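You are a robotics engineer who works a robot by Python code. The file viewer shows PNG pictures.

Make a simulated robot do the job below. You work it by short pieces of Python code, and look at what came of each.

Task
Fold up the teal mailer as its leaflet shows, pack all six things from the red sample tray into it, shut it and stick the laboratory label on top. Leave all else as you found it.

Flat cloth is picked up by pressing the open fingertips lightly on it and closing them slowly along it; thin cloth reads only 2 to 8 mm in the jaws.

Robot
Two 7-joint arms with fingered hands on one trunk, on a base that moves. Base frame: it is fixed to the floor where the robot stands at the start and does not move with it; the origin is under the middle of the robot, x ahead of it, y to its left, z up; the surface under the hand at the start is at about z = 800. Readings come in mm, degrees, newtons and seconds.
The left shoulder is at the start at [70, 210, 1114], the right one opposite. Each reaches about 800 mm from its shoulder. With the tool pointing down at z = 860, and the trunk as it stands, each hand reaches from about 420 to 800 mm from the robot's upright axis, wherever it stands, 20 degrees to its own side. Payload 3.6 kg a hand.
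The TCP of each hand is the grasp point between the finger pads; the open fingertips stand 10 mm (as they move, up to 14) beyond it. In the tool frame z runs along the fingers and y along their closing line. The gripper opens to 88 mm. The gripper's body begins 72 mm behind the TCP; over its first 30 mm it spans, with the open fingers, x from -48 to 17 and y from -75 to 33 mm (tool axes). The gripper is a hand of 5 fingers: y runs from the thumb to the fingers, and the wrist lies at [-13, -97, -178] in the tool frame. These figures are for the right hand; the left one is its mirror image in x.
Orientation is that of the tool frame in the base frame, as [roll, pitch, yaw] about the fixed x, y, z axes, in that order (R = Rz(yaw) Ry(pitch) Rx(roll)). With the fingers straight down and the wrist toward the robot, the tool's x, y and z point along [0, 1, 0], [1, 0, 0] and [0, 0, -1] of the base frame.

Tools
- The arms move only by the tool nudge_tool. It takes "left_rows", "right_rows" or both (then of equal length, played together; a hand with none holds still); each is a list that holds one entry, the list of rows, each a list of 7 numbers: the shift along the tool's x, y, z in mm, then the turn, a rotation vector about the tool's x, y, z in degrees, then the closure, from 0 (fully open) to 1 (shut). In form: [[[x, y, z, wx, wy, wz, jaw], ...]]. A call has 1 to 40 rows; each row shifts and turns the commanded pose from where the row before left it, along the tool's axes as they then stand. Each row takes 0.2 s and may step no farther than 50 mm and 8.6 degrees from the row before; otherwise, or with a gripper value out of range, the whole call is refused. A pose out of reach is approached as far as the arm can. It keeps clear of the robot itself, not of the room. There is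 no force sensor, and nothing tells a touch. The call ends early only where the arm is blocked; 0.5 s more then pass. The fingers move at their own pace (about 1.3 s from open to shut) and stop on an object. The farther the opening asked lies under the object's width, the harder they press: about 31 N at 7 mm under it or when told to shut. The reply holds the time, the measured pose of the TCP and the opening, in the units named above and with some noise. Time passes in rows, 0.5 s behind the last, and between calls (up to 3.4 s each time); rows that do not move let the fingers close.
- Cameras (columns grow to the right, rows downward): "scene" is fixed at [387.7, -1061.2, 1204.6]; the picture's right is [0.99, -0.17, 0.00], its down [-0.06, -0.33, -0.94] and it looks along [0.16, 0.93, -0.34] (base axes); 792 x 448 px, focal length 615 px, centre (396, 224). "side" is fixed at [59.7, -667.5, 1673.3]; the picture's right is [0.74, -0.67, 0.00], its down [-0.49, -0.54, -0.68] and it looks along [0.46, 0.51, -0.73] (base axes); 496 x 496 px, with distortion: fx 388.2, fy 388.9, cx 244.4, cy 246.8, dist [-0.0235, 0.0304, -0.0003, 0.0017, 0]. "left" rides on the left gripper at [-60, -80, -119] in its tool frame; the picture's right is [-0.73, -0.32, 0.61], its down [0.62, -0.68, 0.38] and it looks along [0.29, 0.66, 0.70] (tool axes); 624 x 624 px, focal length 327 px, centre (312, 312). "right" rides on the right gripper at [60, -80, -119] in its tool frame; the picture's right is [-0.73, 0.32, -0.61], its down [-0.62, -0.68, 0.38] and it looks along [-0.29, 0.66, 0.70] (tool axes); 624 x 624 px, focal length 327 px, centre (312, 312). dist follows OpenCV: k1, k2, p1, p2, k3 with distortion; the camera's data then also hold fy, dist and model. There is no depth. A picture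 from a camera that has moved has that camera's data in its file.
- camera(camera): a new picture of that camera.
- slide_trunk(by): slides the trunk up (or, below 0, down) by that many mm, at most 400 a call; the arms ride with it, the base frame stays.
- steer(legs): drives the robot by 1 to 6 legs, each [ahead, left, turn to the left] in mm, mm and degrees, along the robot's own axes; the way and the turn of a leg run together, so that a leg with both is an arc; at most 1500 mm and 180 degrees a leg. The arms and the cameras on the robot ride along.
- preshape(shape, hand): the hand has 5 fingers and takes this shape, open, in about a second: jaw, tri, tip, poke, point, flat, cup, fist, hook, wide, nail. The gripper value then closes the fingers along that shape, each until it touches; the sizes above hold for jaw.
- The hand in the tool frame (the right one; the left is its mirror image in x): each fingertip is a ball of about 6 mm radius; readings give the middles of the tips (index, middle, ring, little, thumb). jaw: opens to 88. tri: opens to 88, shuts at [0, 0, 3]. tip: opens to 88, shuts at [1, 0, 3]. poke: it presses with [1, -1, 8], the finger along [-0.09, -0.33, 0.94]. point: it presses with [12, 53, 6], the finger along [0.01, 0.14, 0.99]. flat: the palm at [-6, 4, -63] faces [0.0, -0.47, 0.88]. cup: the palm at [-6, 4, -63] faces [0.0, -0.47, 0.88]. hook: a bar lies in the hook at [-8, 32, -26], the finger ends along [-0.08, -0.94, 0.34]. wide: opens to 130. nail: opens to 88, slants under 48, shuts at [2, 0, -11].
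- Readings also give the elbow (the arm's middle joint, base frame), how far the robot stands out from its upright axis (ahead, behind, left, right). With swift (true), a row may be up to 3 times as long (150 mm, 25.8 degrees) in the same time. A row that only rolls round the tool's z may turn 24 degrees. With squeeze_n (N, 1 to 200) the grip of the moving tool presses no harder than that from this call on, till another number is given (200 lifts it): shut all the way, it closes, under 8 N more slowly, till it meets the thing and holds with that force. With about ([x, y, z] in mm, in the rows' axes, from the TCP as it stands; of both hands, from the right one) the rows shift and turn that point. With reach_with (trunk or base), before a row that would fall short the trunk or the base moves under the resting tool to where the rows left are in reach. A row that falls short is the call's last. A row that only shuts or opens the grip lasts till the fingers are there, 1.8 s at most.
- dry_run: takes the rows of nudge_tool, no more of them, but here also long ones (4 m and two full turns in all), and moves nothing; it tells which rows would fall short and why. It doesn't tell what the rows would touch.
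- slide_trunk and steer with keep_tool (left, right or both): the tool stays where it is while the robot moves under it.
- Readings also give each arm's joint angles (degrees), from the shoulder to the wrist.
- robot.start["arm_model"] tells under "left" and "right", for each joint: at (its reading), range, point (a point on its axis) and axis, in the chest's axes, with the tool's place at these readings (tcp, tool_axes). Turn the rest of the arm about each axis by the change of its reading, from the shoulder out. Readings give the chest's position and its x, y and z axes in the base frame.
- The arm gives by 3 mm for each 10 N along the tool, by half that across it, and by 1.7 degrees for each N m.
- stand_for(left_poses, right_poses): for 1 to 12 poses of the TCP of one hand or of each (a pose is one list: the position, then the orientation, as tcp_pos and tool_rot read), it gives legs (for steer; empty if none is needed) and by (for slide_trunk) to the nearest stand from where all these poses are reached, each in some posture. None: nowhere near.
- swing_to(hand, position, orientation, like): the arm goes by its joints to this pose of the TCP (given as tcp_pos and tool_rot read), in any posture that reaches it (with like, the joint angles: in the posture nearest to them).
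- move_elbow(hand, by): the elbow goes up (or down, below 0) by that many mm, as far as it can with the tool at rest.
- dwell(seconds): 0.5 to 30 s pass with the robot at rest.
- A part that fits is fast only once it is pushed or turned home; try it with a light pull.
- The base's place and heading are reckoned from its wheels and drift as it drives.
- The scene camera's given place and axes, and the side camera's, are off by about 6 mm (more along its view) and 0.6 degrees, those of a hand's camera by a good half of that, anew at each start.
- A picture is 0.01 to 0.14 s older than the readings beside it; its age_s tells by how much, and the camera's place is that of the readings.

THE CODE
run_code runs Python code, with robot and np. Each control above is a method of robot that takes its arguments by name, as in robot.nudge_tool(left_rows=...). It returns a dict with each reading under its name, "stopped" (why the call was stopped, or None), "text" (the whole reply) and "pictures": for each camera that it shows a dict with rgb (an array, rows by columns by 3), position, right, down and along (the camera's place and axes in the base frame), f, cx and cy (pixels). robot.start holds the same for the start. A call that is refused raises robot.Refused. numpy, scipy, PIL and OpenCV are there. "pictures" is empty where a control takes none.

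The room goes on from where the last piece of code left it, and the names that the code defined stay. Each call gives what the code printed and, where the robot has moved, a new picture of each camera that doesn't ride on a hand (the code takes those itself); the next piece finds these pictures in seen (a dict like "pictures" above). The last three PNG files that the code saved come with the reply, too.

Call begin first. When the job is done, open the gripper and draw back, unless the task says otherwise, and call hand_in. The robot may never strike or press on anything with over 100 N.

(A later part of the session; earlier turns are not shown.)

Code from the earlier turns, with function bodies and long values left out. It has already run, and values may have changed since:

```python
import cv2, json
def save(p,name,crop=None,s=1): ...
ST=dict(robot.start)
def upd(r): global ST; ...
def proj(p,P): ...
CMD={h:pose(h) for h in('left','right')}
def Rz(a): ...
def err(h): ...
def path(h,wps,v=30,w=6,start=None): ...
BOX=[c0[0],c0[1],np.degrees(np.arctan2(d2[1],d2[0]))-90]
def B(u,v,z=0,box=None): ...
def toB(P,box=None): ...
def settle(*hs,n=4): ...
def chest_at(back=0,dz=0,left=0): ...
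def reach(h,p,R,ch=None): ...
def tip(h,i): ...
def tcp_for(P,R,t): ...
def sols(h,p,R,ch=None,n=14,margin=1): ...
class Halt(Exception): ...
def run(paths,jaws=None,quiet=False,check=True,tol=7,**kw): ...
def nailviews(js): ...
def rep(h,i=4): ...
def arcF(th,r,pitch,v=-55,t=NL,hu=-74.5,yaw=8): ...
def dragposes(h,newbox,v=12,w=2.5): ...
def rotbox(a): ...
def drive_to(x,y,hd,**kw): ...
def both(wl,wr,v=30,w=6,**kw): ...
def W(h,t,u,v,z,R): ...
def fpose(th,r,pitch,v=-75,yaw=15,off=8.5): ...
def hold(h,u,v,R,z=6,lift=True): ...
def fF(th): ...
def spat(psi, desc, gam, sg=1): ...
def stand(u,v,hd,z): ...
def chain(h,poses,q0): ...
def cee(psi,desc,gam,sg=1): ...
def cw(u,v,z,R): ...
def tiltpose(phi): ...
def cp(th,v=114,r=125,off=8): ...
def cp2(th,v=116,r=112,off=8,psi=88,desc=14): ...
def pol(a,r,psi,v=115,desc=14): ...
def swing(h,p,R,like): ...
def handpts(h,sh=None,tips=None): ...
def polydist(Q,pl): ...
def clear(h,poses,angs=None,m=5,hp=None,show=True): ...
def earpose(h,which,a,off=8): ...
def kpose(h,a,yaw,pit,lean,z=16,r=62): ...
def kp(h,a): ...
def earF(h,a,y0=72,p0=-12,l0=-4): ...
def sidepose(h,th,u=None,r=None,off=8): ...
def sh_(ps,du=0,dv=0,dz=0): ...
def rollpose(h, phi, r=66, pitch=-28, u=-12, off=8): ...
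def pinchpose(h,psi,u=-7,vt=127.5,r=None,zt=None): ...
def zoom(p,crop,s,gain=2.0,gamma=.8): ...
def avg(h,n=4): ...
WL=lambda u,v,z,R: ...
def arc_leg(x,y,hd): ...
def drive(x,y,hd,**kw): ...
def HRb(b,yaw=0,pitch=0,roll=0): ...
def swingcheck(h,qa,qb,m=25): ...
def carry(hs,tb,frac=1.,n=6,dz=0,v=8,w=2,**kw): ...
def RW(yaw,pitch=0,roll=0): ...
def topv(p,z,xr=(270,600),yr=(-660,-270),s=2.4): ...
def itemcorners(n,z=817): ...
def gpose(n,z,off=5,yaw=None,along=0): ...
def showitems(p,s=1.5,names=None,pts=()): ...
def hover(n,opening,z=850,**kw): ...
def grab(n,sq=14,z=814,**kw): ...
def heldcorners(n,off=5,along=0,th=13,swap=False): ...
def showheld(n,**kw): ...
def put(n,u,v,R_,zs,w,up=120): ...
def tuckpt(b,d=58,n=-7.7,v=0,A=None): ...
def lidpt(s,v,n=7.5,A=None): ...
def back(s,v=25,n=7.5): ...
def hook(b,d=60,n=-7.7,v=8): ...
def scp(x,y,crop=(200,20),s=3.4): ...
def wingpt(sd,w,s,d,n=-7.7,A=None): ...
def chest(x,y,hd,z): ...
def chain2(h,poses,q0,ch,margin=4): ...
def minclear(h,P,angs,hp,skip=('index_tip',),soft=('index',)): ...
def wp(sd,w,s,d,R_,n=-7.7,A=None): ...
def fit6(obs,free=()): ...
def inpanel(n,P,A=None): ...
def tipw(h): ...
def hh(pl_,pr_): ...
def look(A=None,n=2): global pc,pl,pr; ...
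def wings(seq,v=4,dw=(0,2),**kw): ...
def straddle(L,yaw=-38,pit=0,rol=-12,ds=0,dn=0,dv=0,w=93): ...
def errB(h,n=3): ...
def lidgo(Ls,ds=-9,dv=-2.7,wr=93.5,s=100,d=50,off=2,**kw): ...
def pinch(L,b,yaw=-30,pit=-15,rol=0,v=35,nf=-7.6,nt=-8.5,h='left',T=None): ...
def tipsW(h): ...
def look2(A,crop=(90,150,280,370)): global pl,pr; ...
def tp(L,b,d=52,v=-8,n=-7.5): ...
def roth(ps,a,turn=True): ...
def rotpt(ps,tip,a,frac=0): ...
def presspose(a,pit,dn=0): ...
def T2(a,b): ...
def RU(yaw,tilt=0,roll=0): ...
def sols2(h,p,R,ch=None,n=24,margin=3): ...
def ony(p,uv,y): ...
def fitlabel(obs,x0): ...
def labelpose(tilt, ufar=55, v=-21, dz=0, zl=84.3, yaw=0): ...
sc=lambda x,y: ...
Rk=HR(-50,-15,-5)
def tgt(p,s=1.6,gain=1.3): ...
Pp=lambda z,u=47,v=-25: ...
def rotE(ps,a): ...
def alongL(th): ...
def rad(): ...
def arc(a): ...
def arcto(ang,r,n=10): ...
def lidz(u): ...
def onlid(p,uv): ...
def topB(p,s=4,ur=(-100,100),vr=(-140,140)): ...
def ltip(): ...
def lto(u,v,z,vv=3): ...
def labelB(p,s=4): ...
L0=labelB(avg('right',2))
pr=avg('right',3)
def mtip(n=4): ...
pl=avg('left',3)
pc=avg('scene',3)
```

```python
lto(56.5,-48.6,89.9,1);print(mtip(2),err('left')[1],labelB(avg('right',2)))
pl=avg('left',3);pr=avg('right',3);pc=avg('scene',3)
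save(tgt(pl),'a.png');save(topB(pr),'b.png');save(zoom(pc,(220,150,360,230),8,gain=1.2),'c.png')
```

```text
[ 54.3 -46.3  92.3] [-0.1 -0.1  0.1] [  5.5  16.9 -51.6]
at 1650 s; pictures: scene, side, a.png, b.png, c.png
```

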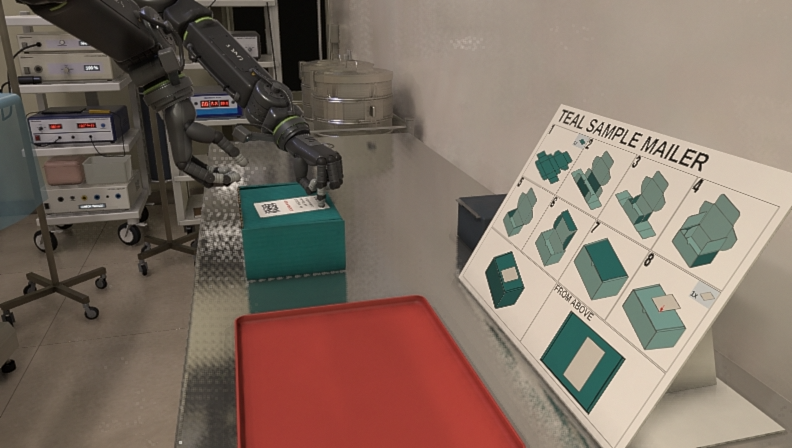

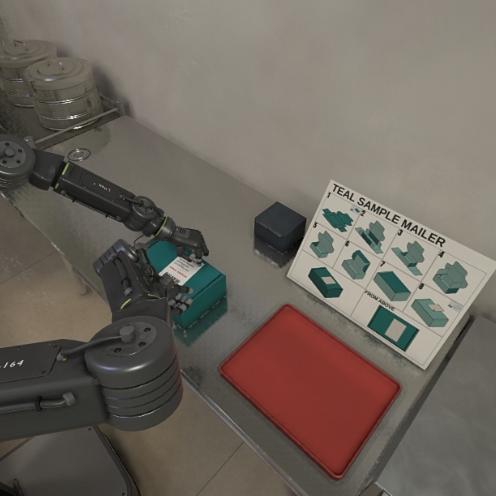

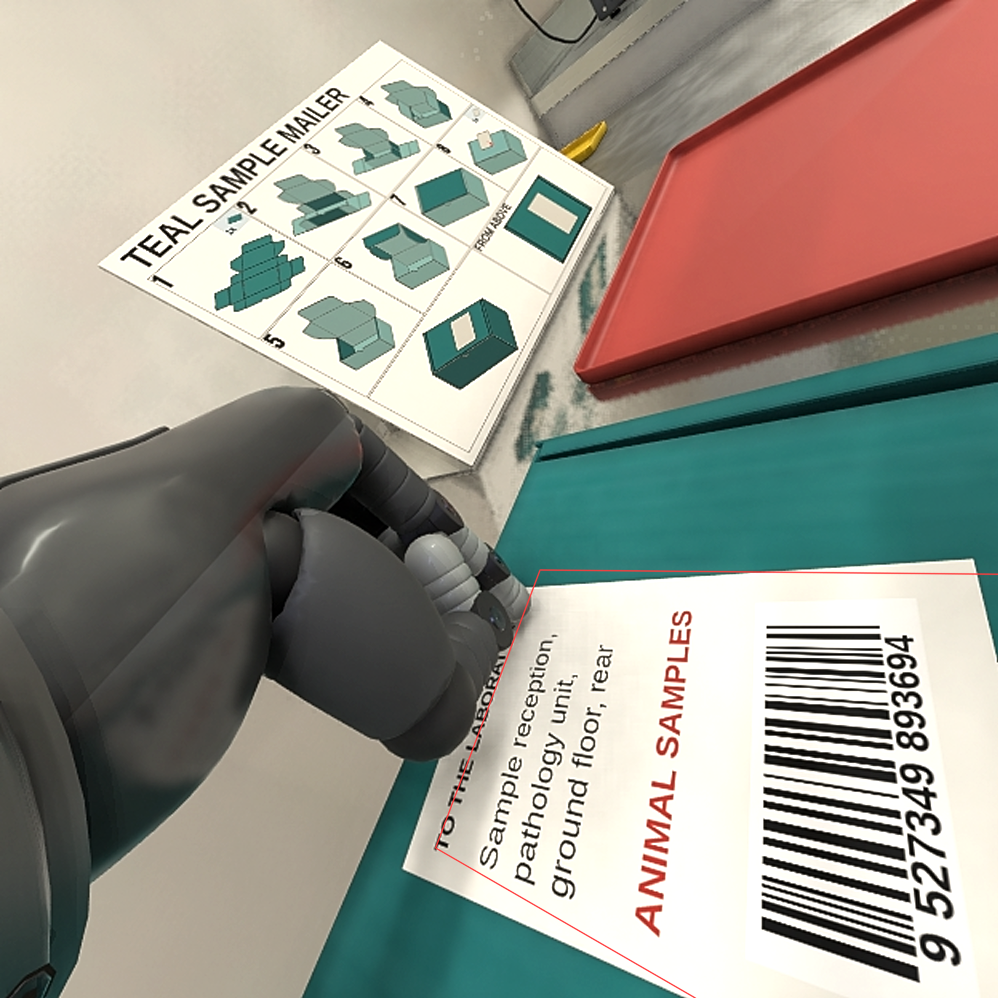

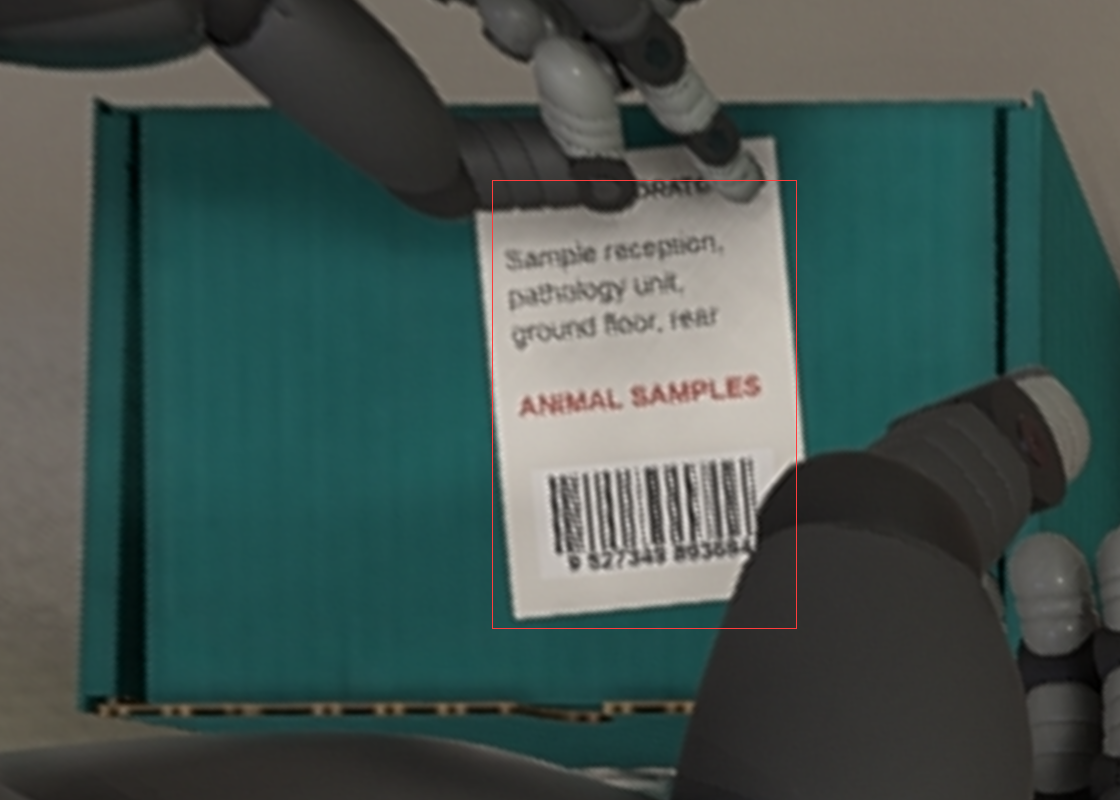

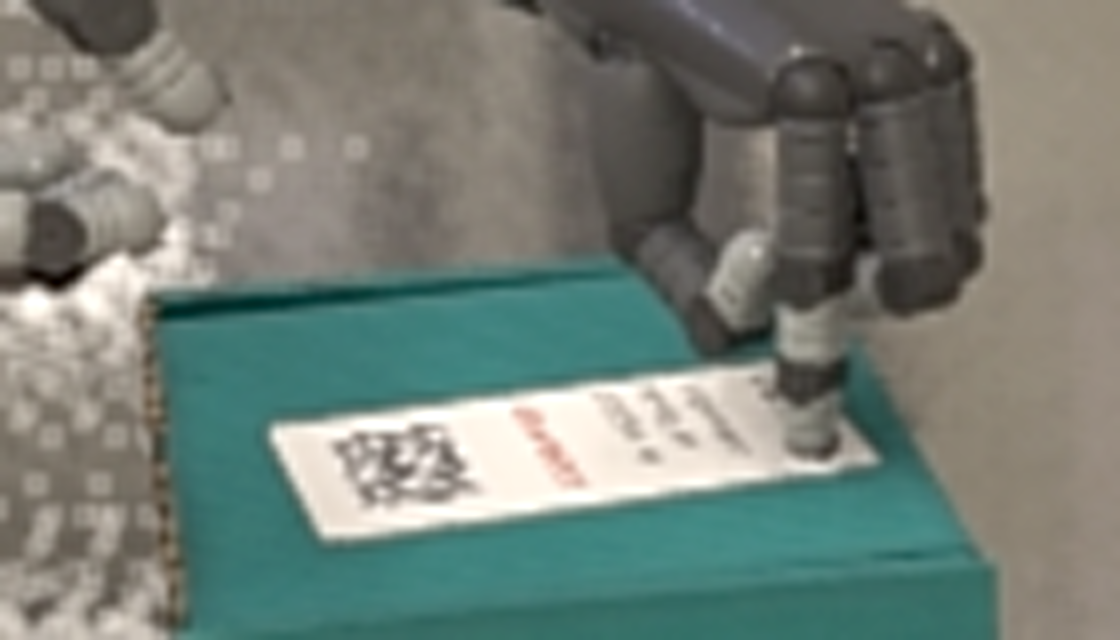

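```python
lto(56.5,-48.6,97,2)
lto(62,-46,96,2)
settle('left',n=4);print(mtip(2))
p,R=CMD['left'];tl=np.array(ST['left_fingertips'][0])
wp=lambda u,v,z:(B(u,v,z)-R@tl,R)
run({'left':path('left',[wp(62,-46,92),wp(61,-46.5,89.3),wp(55.5,-49.7,89)],.8,4)})
print(mtip(2),err('left')[1],labelB(avg('right',2)))
pl=avg('left',3);pr=avg('right',3);pc=avg('scene',3)
save(tgt(pl),'a.png');save(topB(pr),'b.png');save(zoom(pc,(220,150,360,230),8,gain=1.2),'c.png')
```

```text
[ 61.9 -45.9  95.7]
left B [ 58.1 -47.9  92.4] err [ 1.3 -0.3  0.6] [ 0.1 -0.1  0.1] gap 0.3 q [  83.    7. -131.   52.   17.    7.   96.]
[ 57.4 -51.2  90.1] [-0.  -0.1  0. ] [  5.7  16.8 -51.7]
at 1661 s; pictures: scene, side, a.png, b.png, c.png
```

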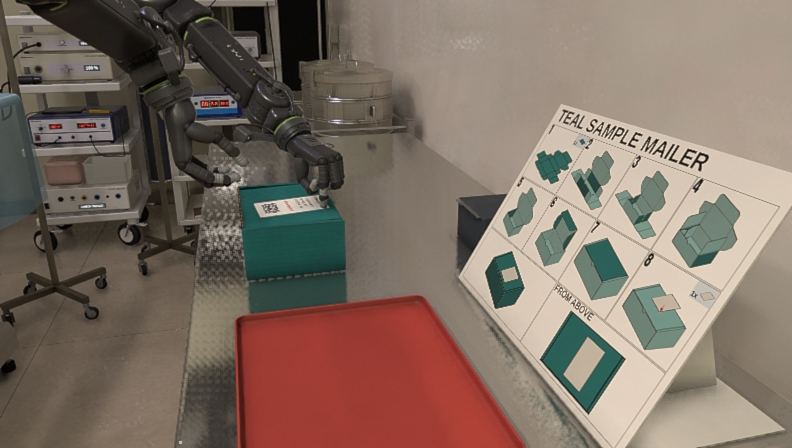

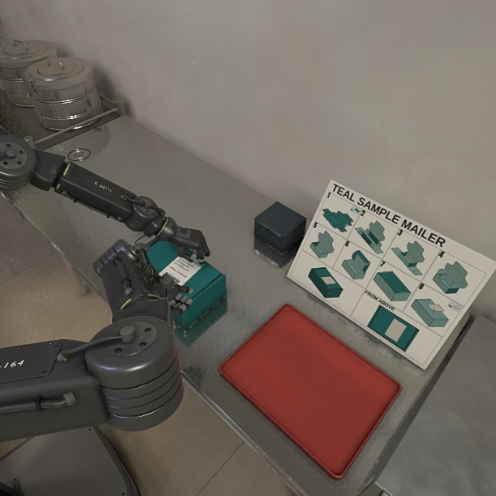

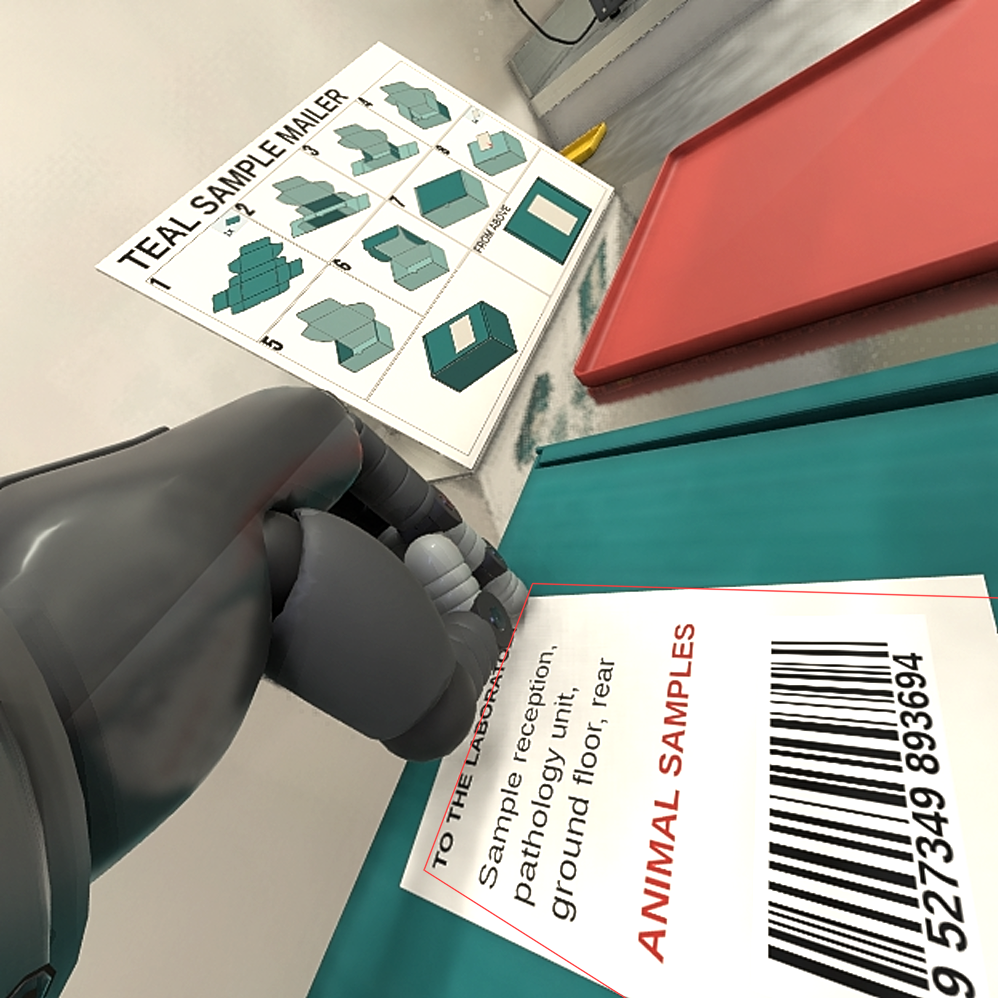

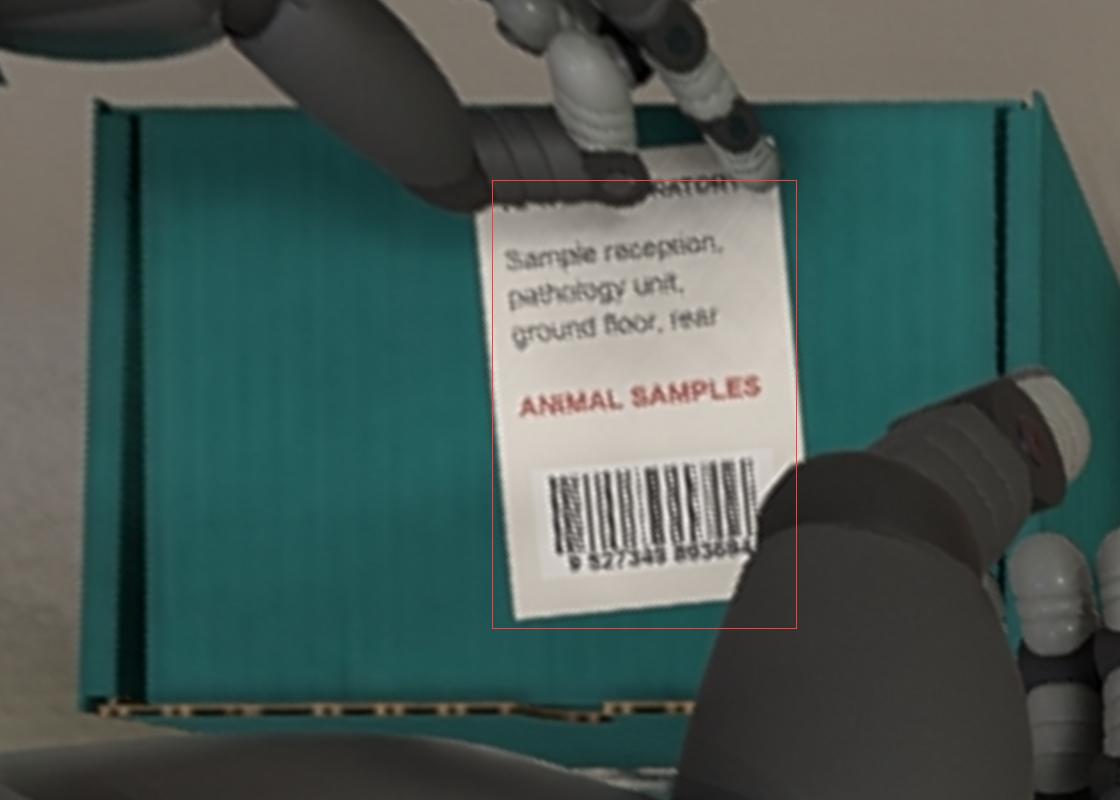

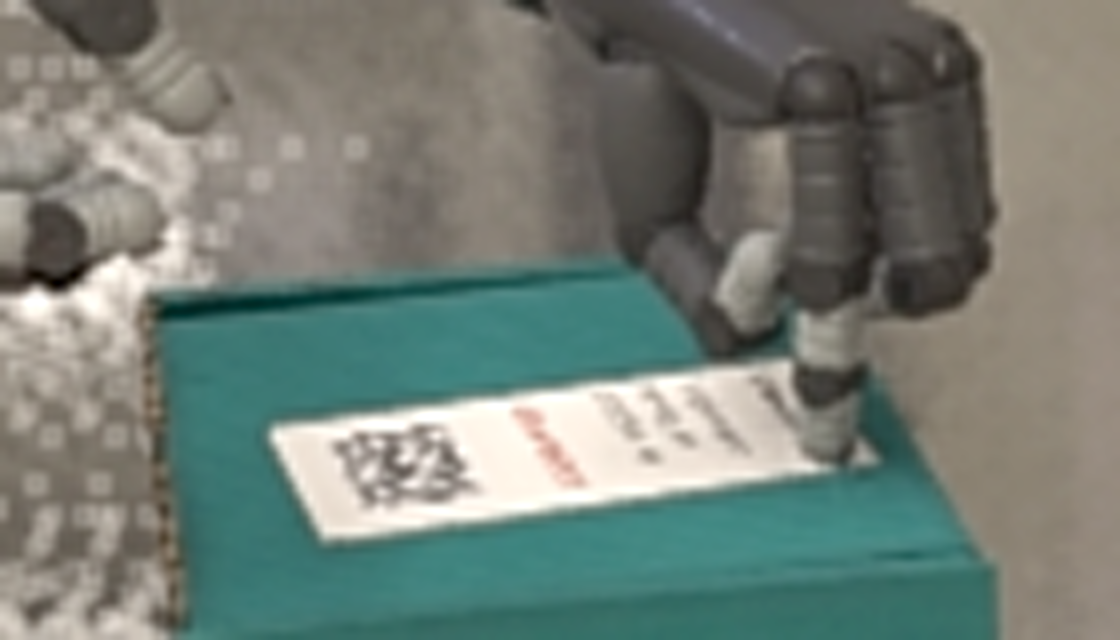

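```python
def stroke(a,b,z,zup=96):
    p,R=CMD['left'];t=toB(p+R@tl)
    wp=lambda u,v,z:(B(u,v,z)-R@tl,R)
    run({'left':path('left',[wp(t[0],t[1],zup),wp(*a,zup)],3,4)},quiet=True)
    settle('left',n=3)
    p,R=CMD['left'];a=np.array(a,float);b=np.array(b,float)
    run({'left':path('left',[wp(*a,z+3),wp(*(a+(b-a)*.15),z),wp(*b,z-.026*(a[0]-b[0]))],.8,4)},quiet=True)
    e=err('left')[1];m=mtip(3);L=labelB(avg('right',2));print(z,m,e,err('left')[1],L);return L
for z in (88,87):
    L=stroke((61,-44),(55,-47.5),z)
    if np.abs(L-L0).max()>.8: break
pl=avg('left',3);pr=avg('right',3);pc=avg('scene',3)
save(tgt(pl),'a.png');save(topB(pr),'b.png');save(zoom(pc,(220,150,360,230),8,gain=1.2),'c.png')
```

```text
88 [ 55.8 -45.8  89.6] [-0.1 -0.1  0. ] [-0.1 -0.1  0. ] [  5.6  16.8 -51.7]
87 [ 56.4 -46.3  90.7] [-0.1 -0.2  0.1] [-0.1 -0.2  0.1] [  5.6  16.7 -51.8]
at 1678 s; pictures: scene, side, a.png, b.png, c.png
```

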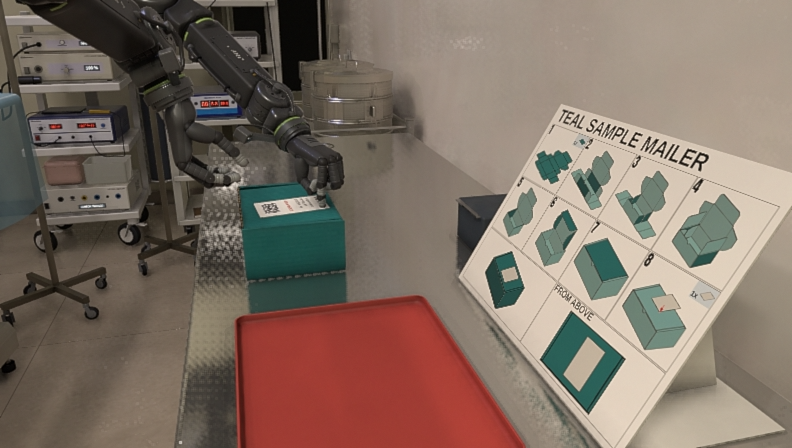

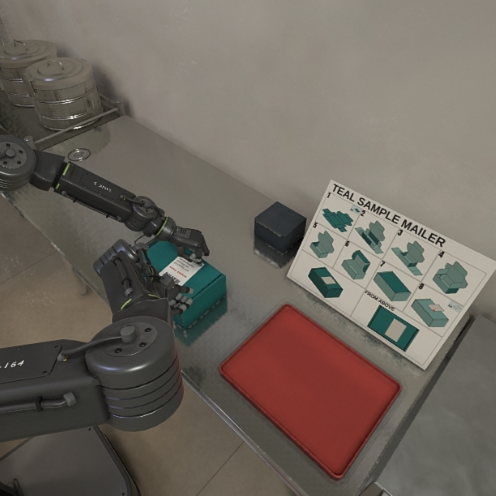

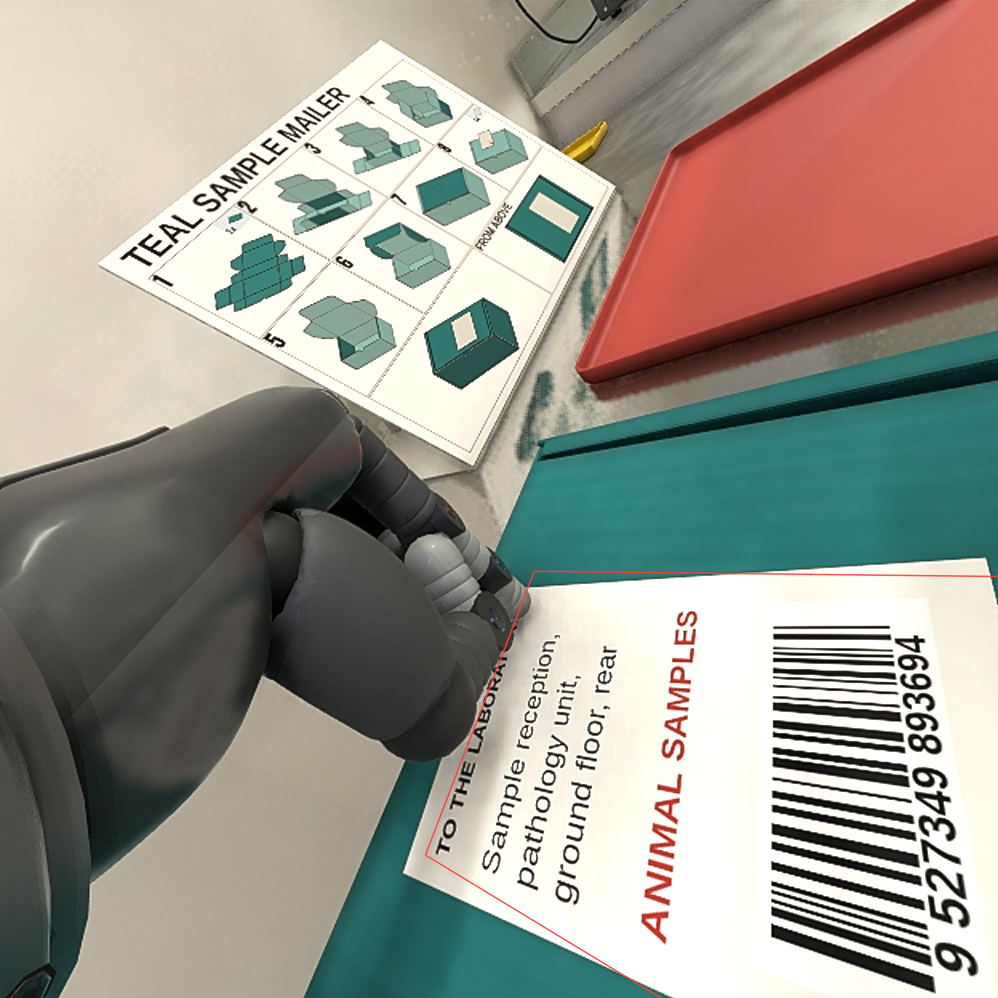

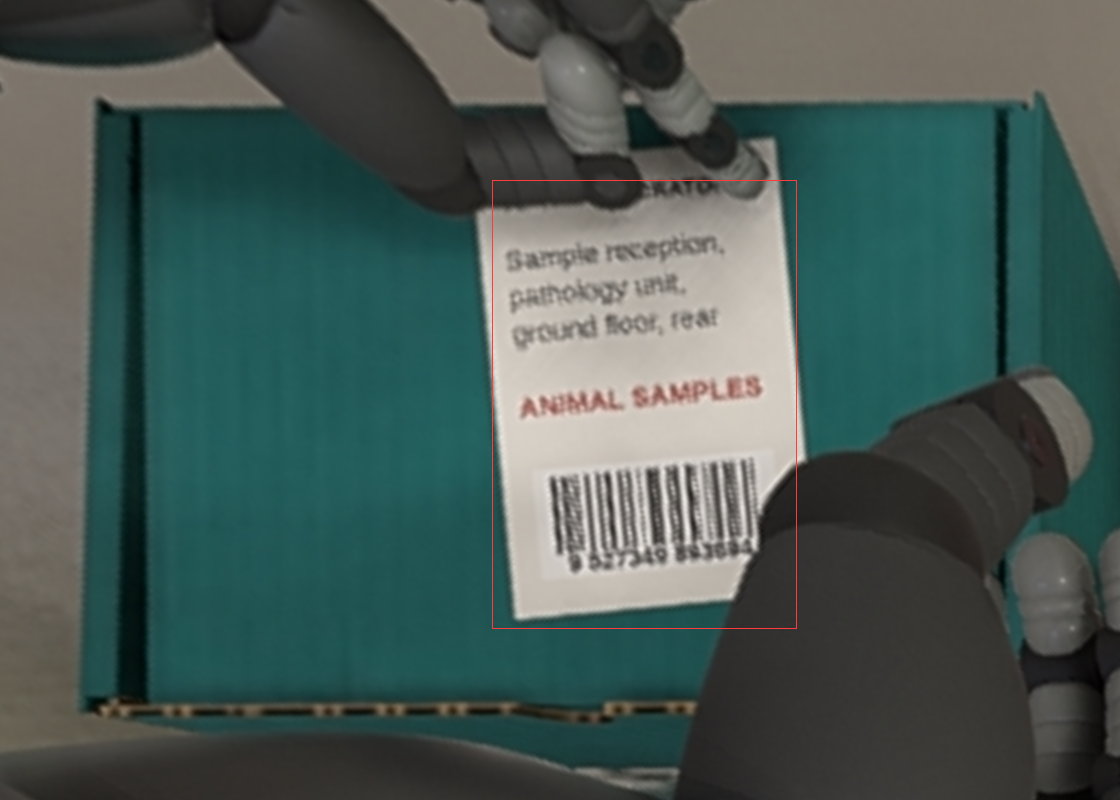

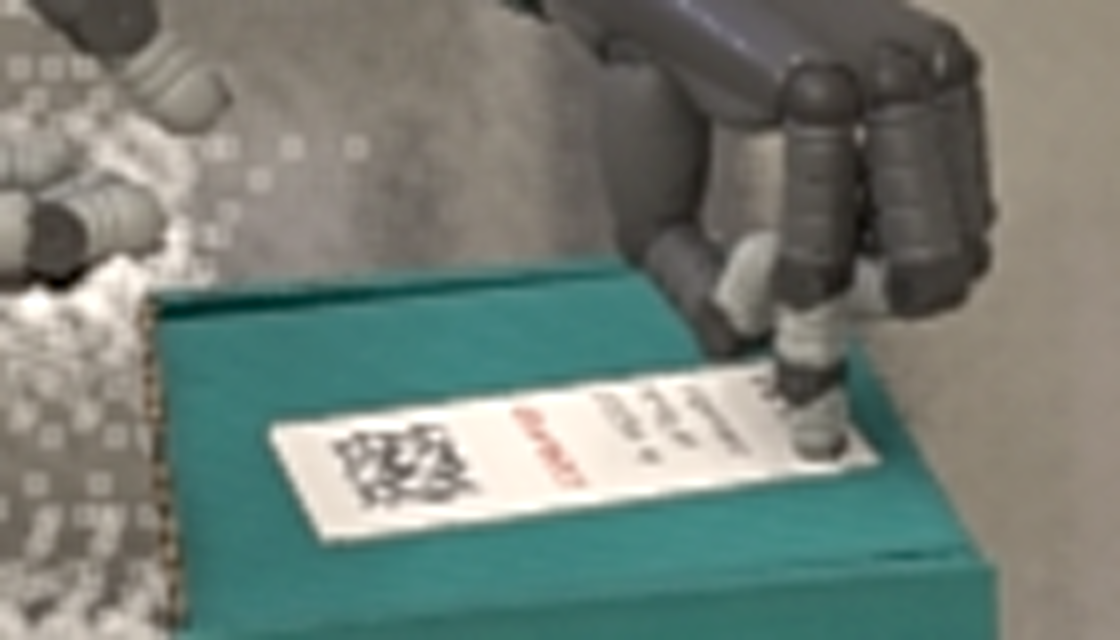

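```python
p,R=CMD['left']
def ltip_cmd(): return toB(CMD['left'][0]+CMD['left'][1]@tl)
t=ltip_cmd();lto(t[0],t[1],102,3)
tl=np.array(ST['left_fingertips'][0]);print(tl)
def lab(a,b):
    c,s=np.cos(np.radians(5.6)),np.sin(np.radians(5.6));return 7+a*c-b*s,-20.3+a*s+b*c
def press(a,b,d=5,pic=False):
    u,v=lab(a,b);zc=lidz(u)+5.2
    R=Rk;wp=lambda u,v,z:(B(u,v,z)-R@tl,R)
    assert hh(wp(u,v,zc),CMD['right'])[0]>25
    run({'left':path('left',[wp(u,v,zc+10)],10,4)},quiet=True)
    settle('left',n=2)
    run({'left':path('left',[wp(u,v,zc+2)],3,4)+path('left',[wp(u,v,zc-d)],1.2,4,start=wp(u,v,zc+2))},quiet=True,tol=9)
    m=mtip(3);print((round(u),round(v)),'contact',round(zc,1),'tip',m,err('left')[1],ST['left_fingertips'][0],labelB(avg('right',1)))
    out=None
    if pic: out=avg('right',3),avg('scene',3)
    run({'left':path('left',[wp(u,v,zc+10)],4,4)},quiet=True)
    return out
clear('left',[(B(*lab(a,b),88)-Rk@tl,Rk) for a,b in ((0,0),(44,27),(44,-27),(-44,27),(-44,-27))],m=10)
pr,pc=press(0,0,5,True)
save(topB(pr),'b.png');save(zoom(pc,(220,150,360,230),8,gain=1.2),'c.png')
```

```text
[-2.8 -2.8  1.5]
left 5 poses; index_tip/Lid:-4.0@2, index/Lid:0.3@2
(7, -20) contact 89.4 tip [  8.  -20.5  89.6] [-0.4 -0.1 -0. ] [-2.6, -1.2, 1.7] [ -9.1   8.7 -54. ]
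at 1687 s; pictures: scene, side, b.png, c.png
```

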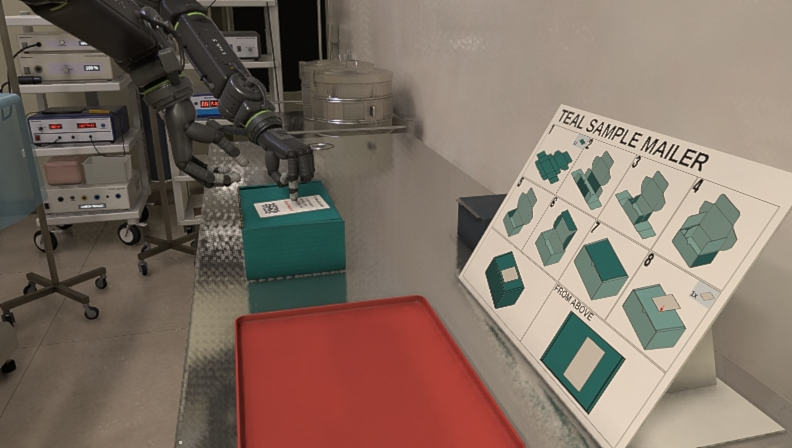

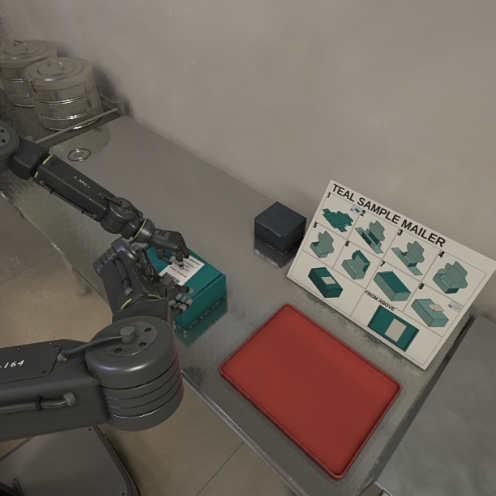

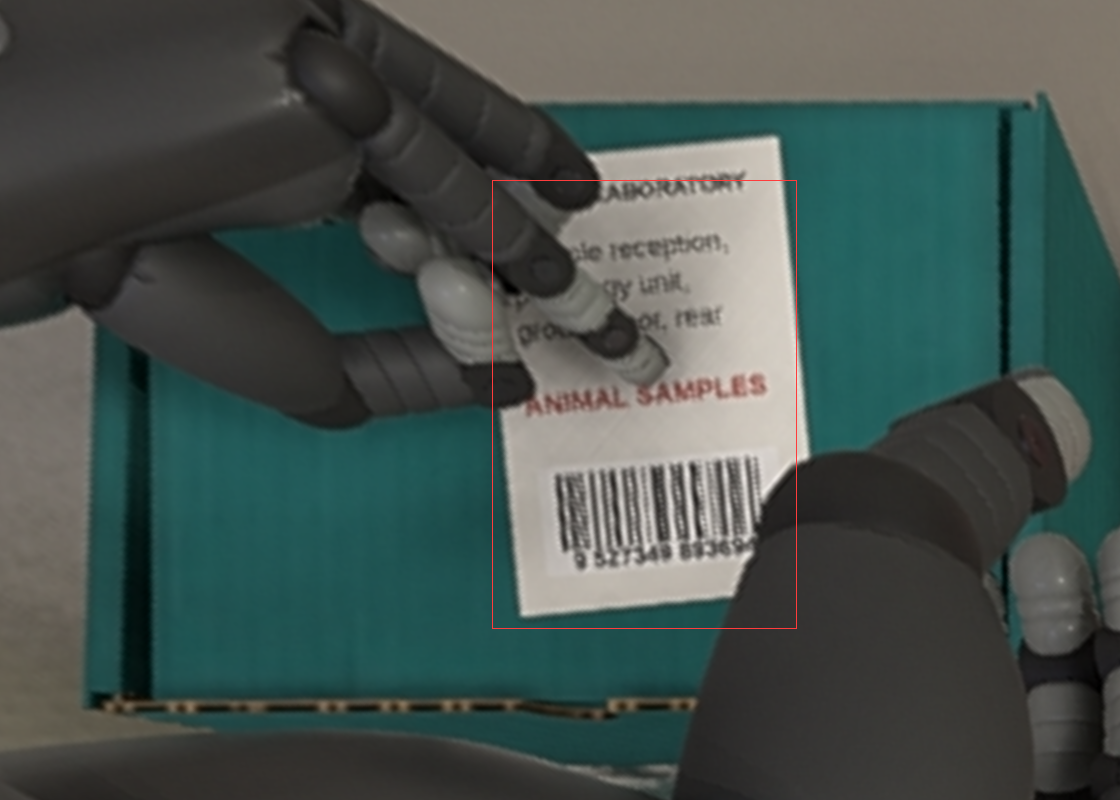

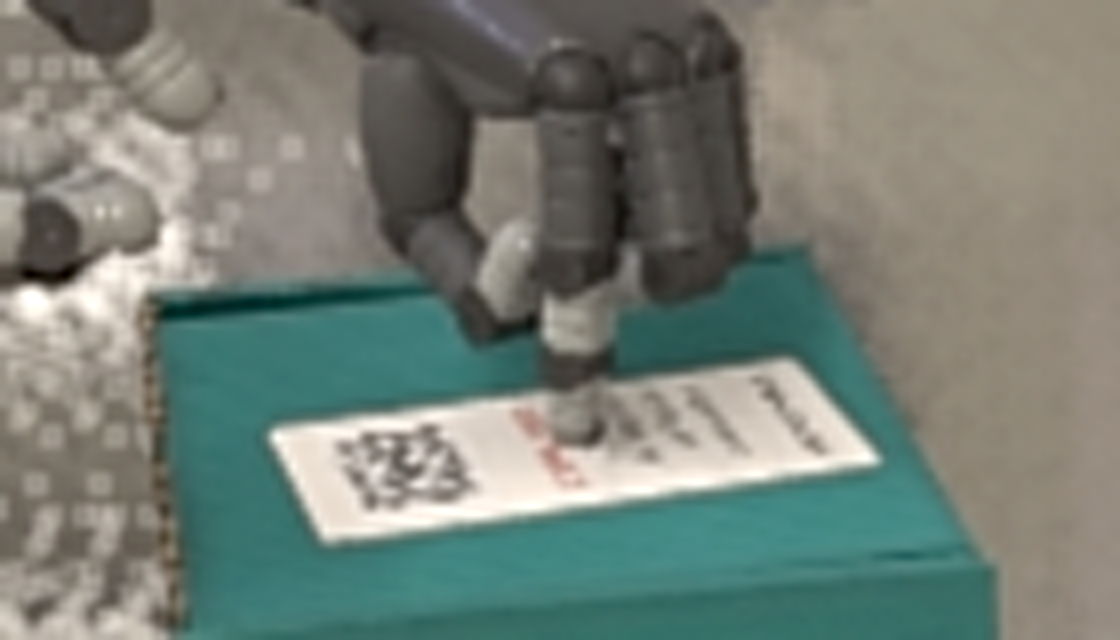

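```python
tl=np.array([-0.9,0.1,2.3])
for a,b in ((44,-26),(44,26),(0,26),(-44,26),(-44,-26),(0,-26)):
    press(a,b,6.5)
print(ST['left_fingertips'][0])
pl=avg('left',3);pr=avg('right',3);pc=avg('scene',3)
save(topB(pr),'b.png');save(zoom(pc,(220,150,360,230),8,gain=1.2),'c.png')
```

```text
(53, -42) contact 90.6 tip [ 52.4 -42.1  90.1] [-0.3 -0.2 -0. ] [-2.0, -1.5, 2.4] [  5.6  18.7 -50.5]
(48, 10) contact 90.5 tip [46.1  9.2 90. ] [-0.4 -0.2 -0. ] [-2.1, 0.3, 2.2] [  5.4  18.3 -50.5]
(4, 6) contact 89.3 tip [ 2.7  5.8 89.1] [-0.4 -0.5 -0. ] [-2.0, -2.4, 1.4] [  3.8  16.8 -51.1]
(-39, 1) contact 88.2 tip [-38.9   1.8  87.4] [0.2 0.  0. ] [-1.8, 0.0, 3.4] [ 17.7  15.4 -48.2]
(-34, -50) contact 88.3 tip [-35.6 -51.   87.3] [-0.4  0.  -0.1] [-1.7, 0.8, 2.8] [ 18.1 -26.1  30.3]
(10, -46) contact 89.4 tip [ 10.  -46.1  89.1] [-0.4 -0.4 -0.1] [-1.5, 1.3, 2.8] [ -1.9  11.7 -52.1]
[-2.0, 0.2, 2.1]
at 1737 s; pictures: scene, side, b.png, c.png
```

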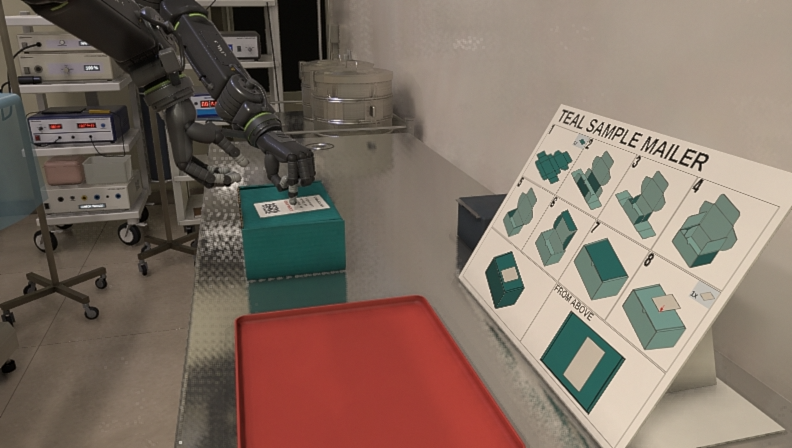

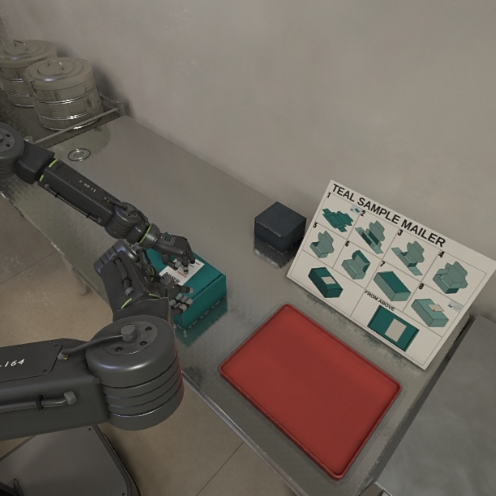

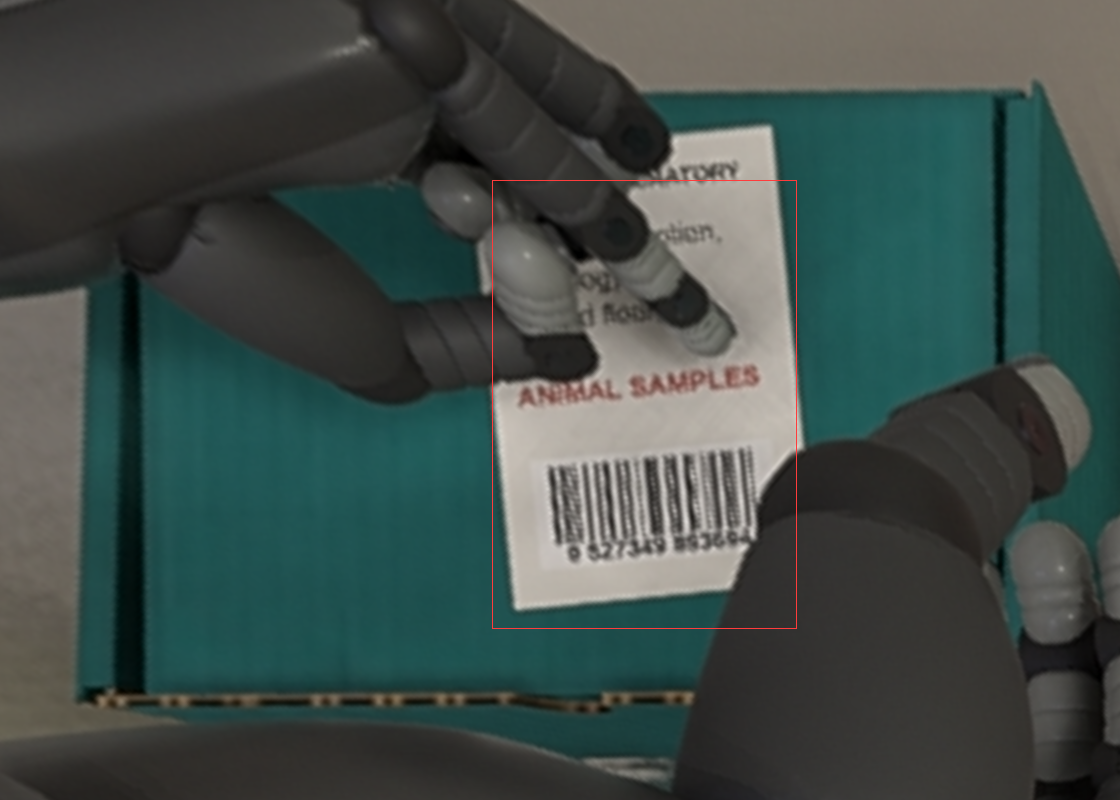

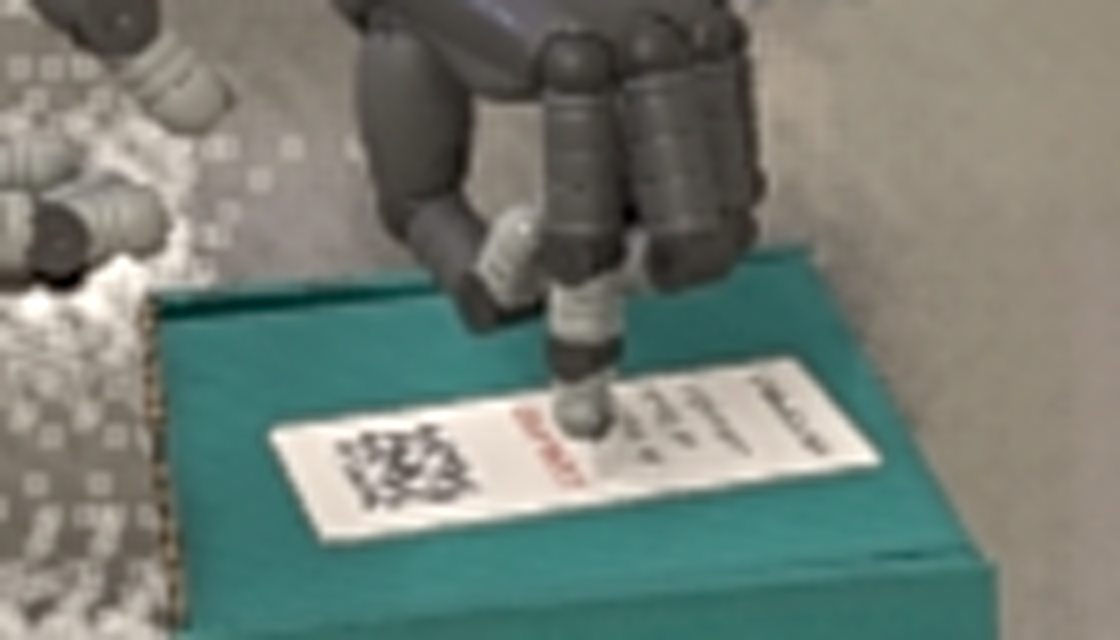

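```python
tl=np.array(ST['left_fingertips'][0])
wp=lambda u,v,z:(B(u,v,z)-Rk@tl,Rk)
def lp(a,b,dz): 
    u,v=lab(a,b);return wp(u,v,lidz(u)+5.2+dz)
pc0=avg('scene',4)
run({'left':path('left',[lp(48,0,10)],10,4)},quiet=True);settle('left',n=3)
run({'left':path('left',[lp(48,0,1),lp(46,0,-3),lp(20,0,-3)],2,4)},quiet=True)
print(mtip(1),err('left')[1])
pc=avg('scene',4)
g=lambda p:cv2.cvtColor(p['rgb'],cv2.COLOR_RGB2GRAY).astype(np.float32)
print('box shift px',cv2.phaseCorrelate(g(pc0)[222:290,230:360],g(pc)[222:290,230:360])[0])
save(zoom(pc,(220,150,360,230),8,gain=1.2),'c.png')
```

```text
[ 28.7 -16.8  90.9] [-0.2 -0.4  0.2]
box shift px (0.49365839394974387, 0.014300090938981214)
at 1745 s; pictures: scene, side, c.png
```

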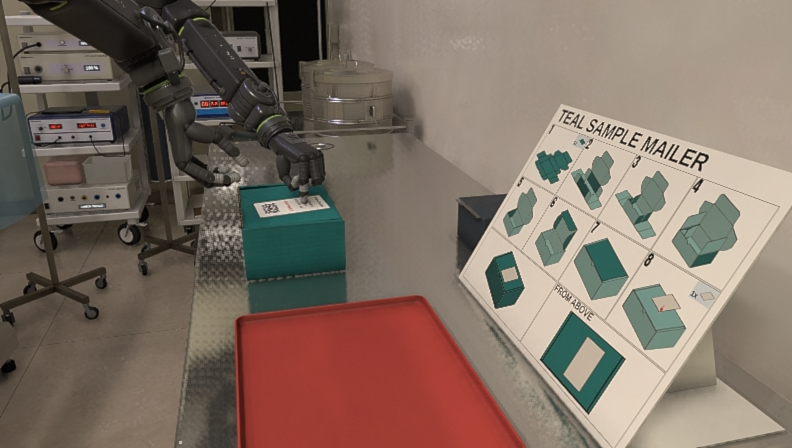

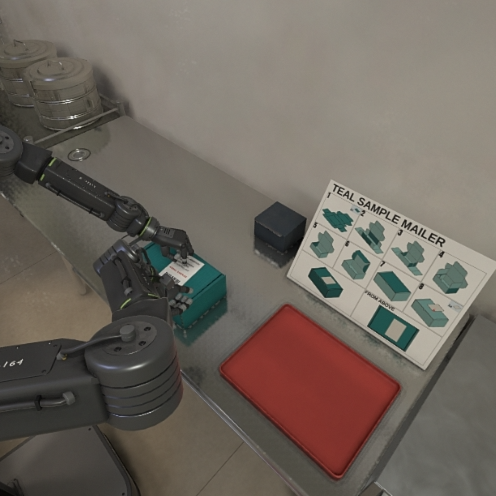

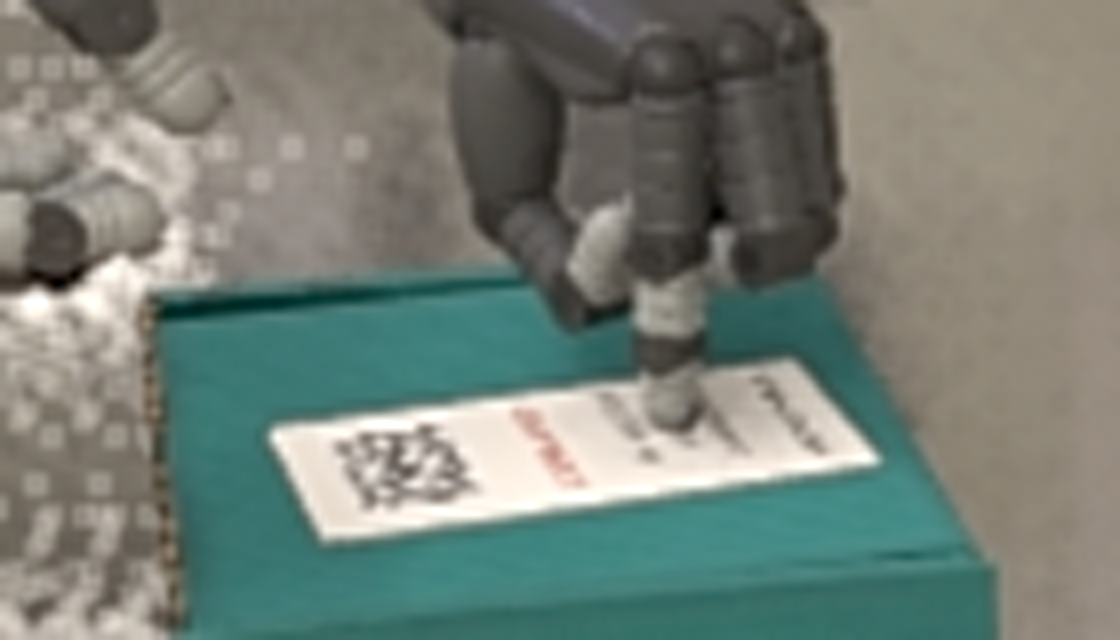

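```python
run({'left':path('left',[lp(-10,0,-3)],2,4)},quiet=True);print(mtip(1),err('left')[1])
run({'left':path('left',[lp(-44,0,-3)],2,4)},quiet=True);print(mtip(1),err('left')[1])
run({'left':path('left',[lp(-44,0,15)],3,4)},quiet=True)
run({'left':path('left',[wp(-20,40,170),wp(-20,130,190)],15,4)})
pl=avg('left',3);pr=avg('right',4);pc=avg('scene',4)
save(tgt(pl),'a.png');save(topB(pr),'b.png');save(zoom(pc,(220,160,370,300),7,gain=1.3),'c.png')
print(labelB(pr))
```

```text
[ -1.5 -21.   88.7] [-0.2 -0.4  0.2]
[-35.  -25.8  86.5] [-0.2 -0.3 -0. ]
left B [-20.6 132.6 192. ] err [-1.9  0.5  0.2] [-0.2 -0.3 -0. ] gap 0.3 q [ 107.   44. -139.   99.   20.    3.   82.]
[  5.8  14.7 -51.8]
at 1759 s; pictures: scene, side, a.png, b.png, c.png
```

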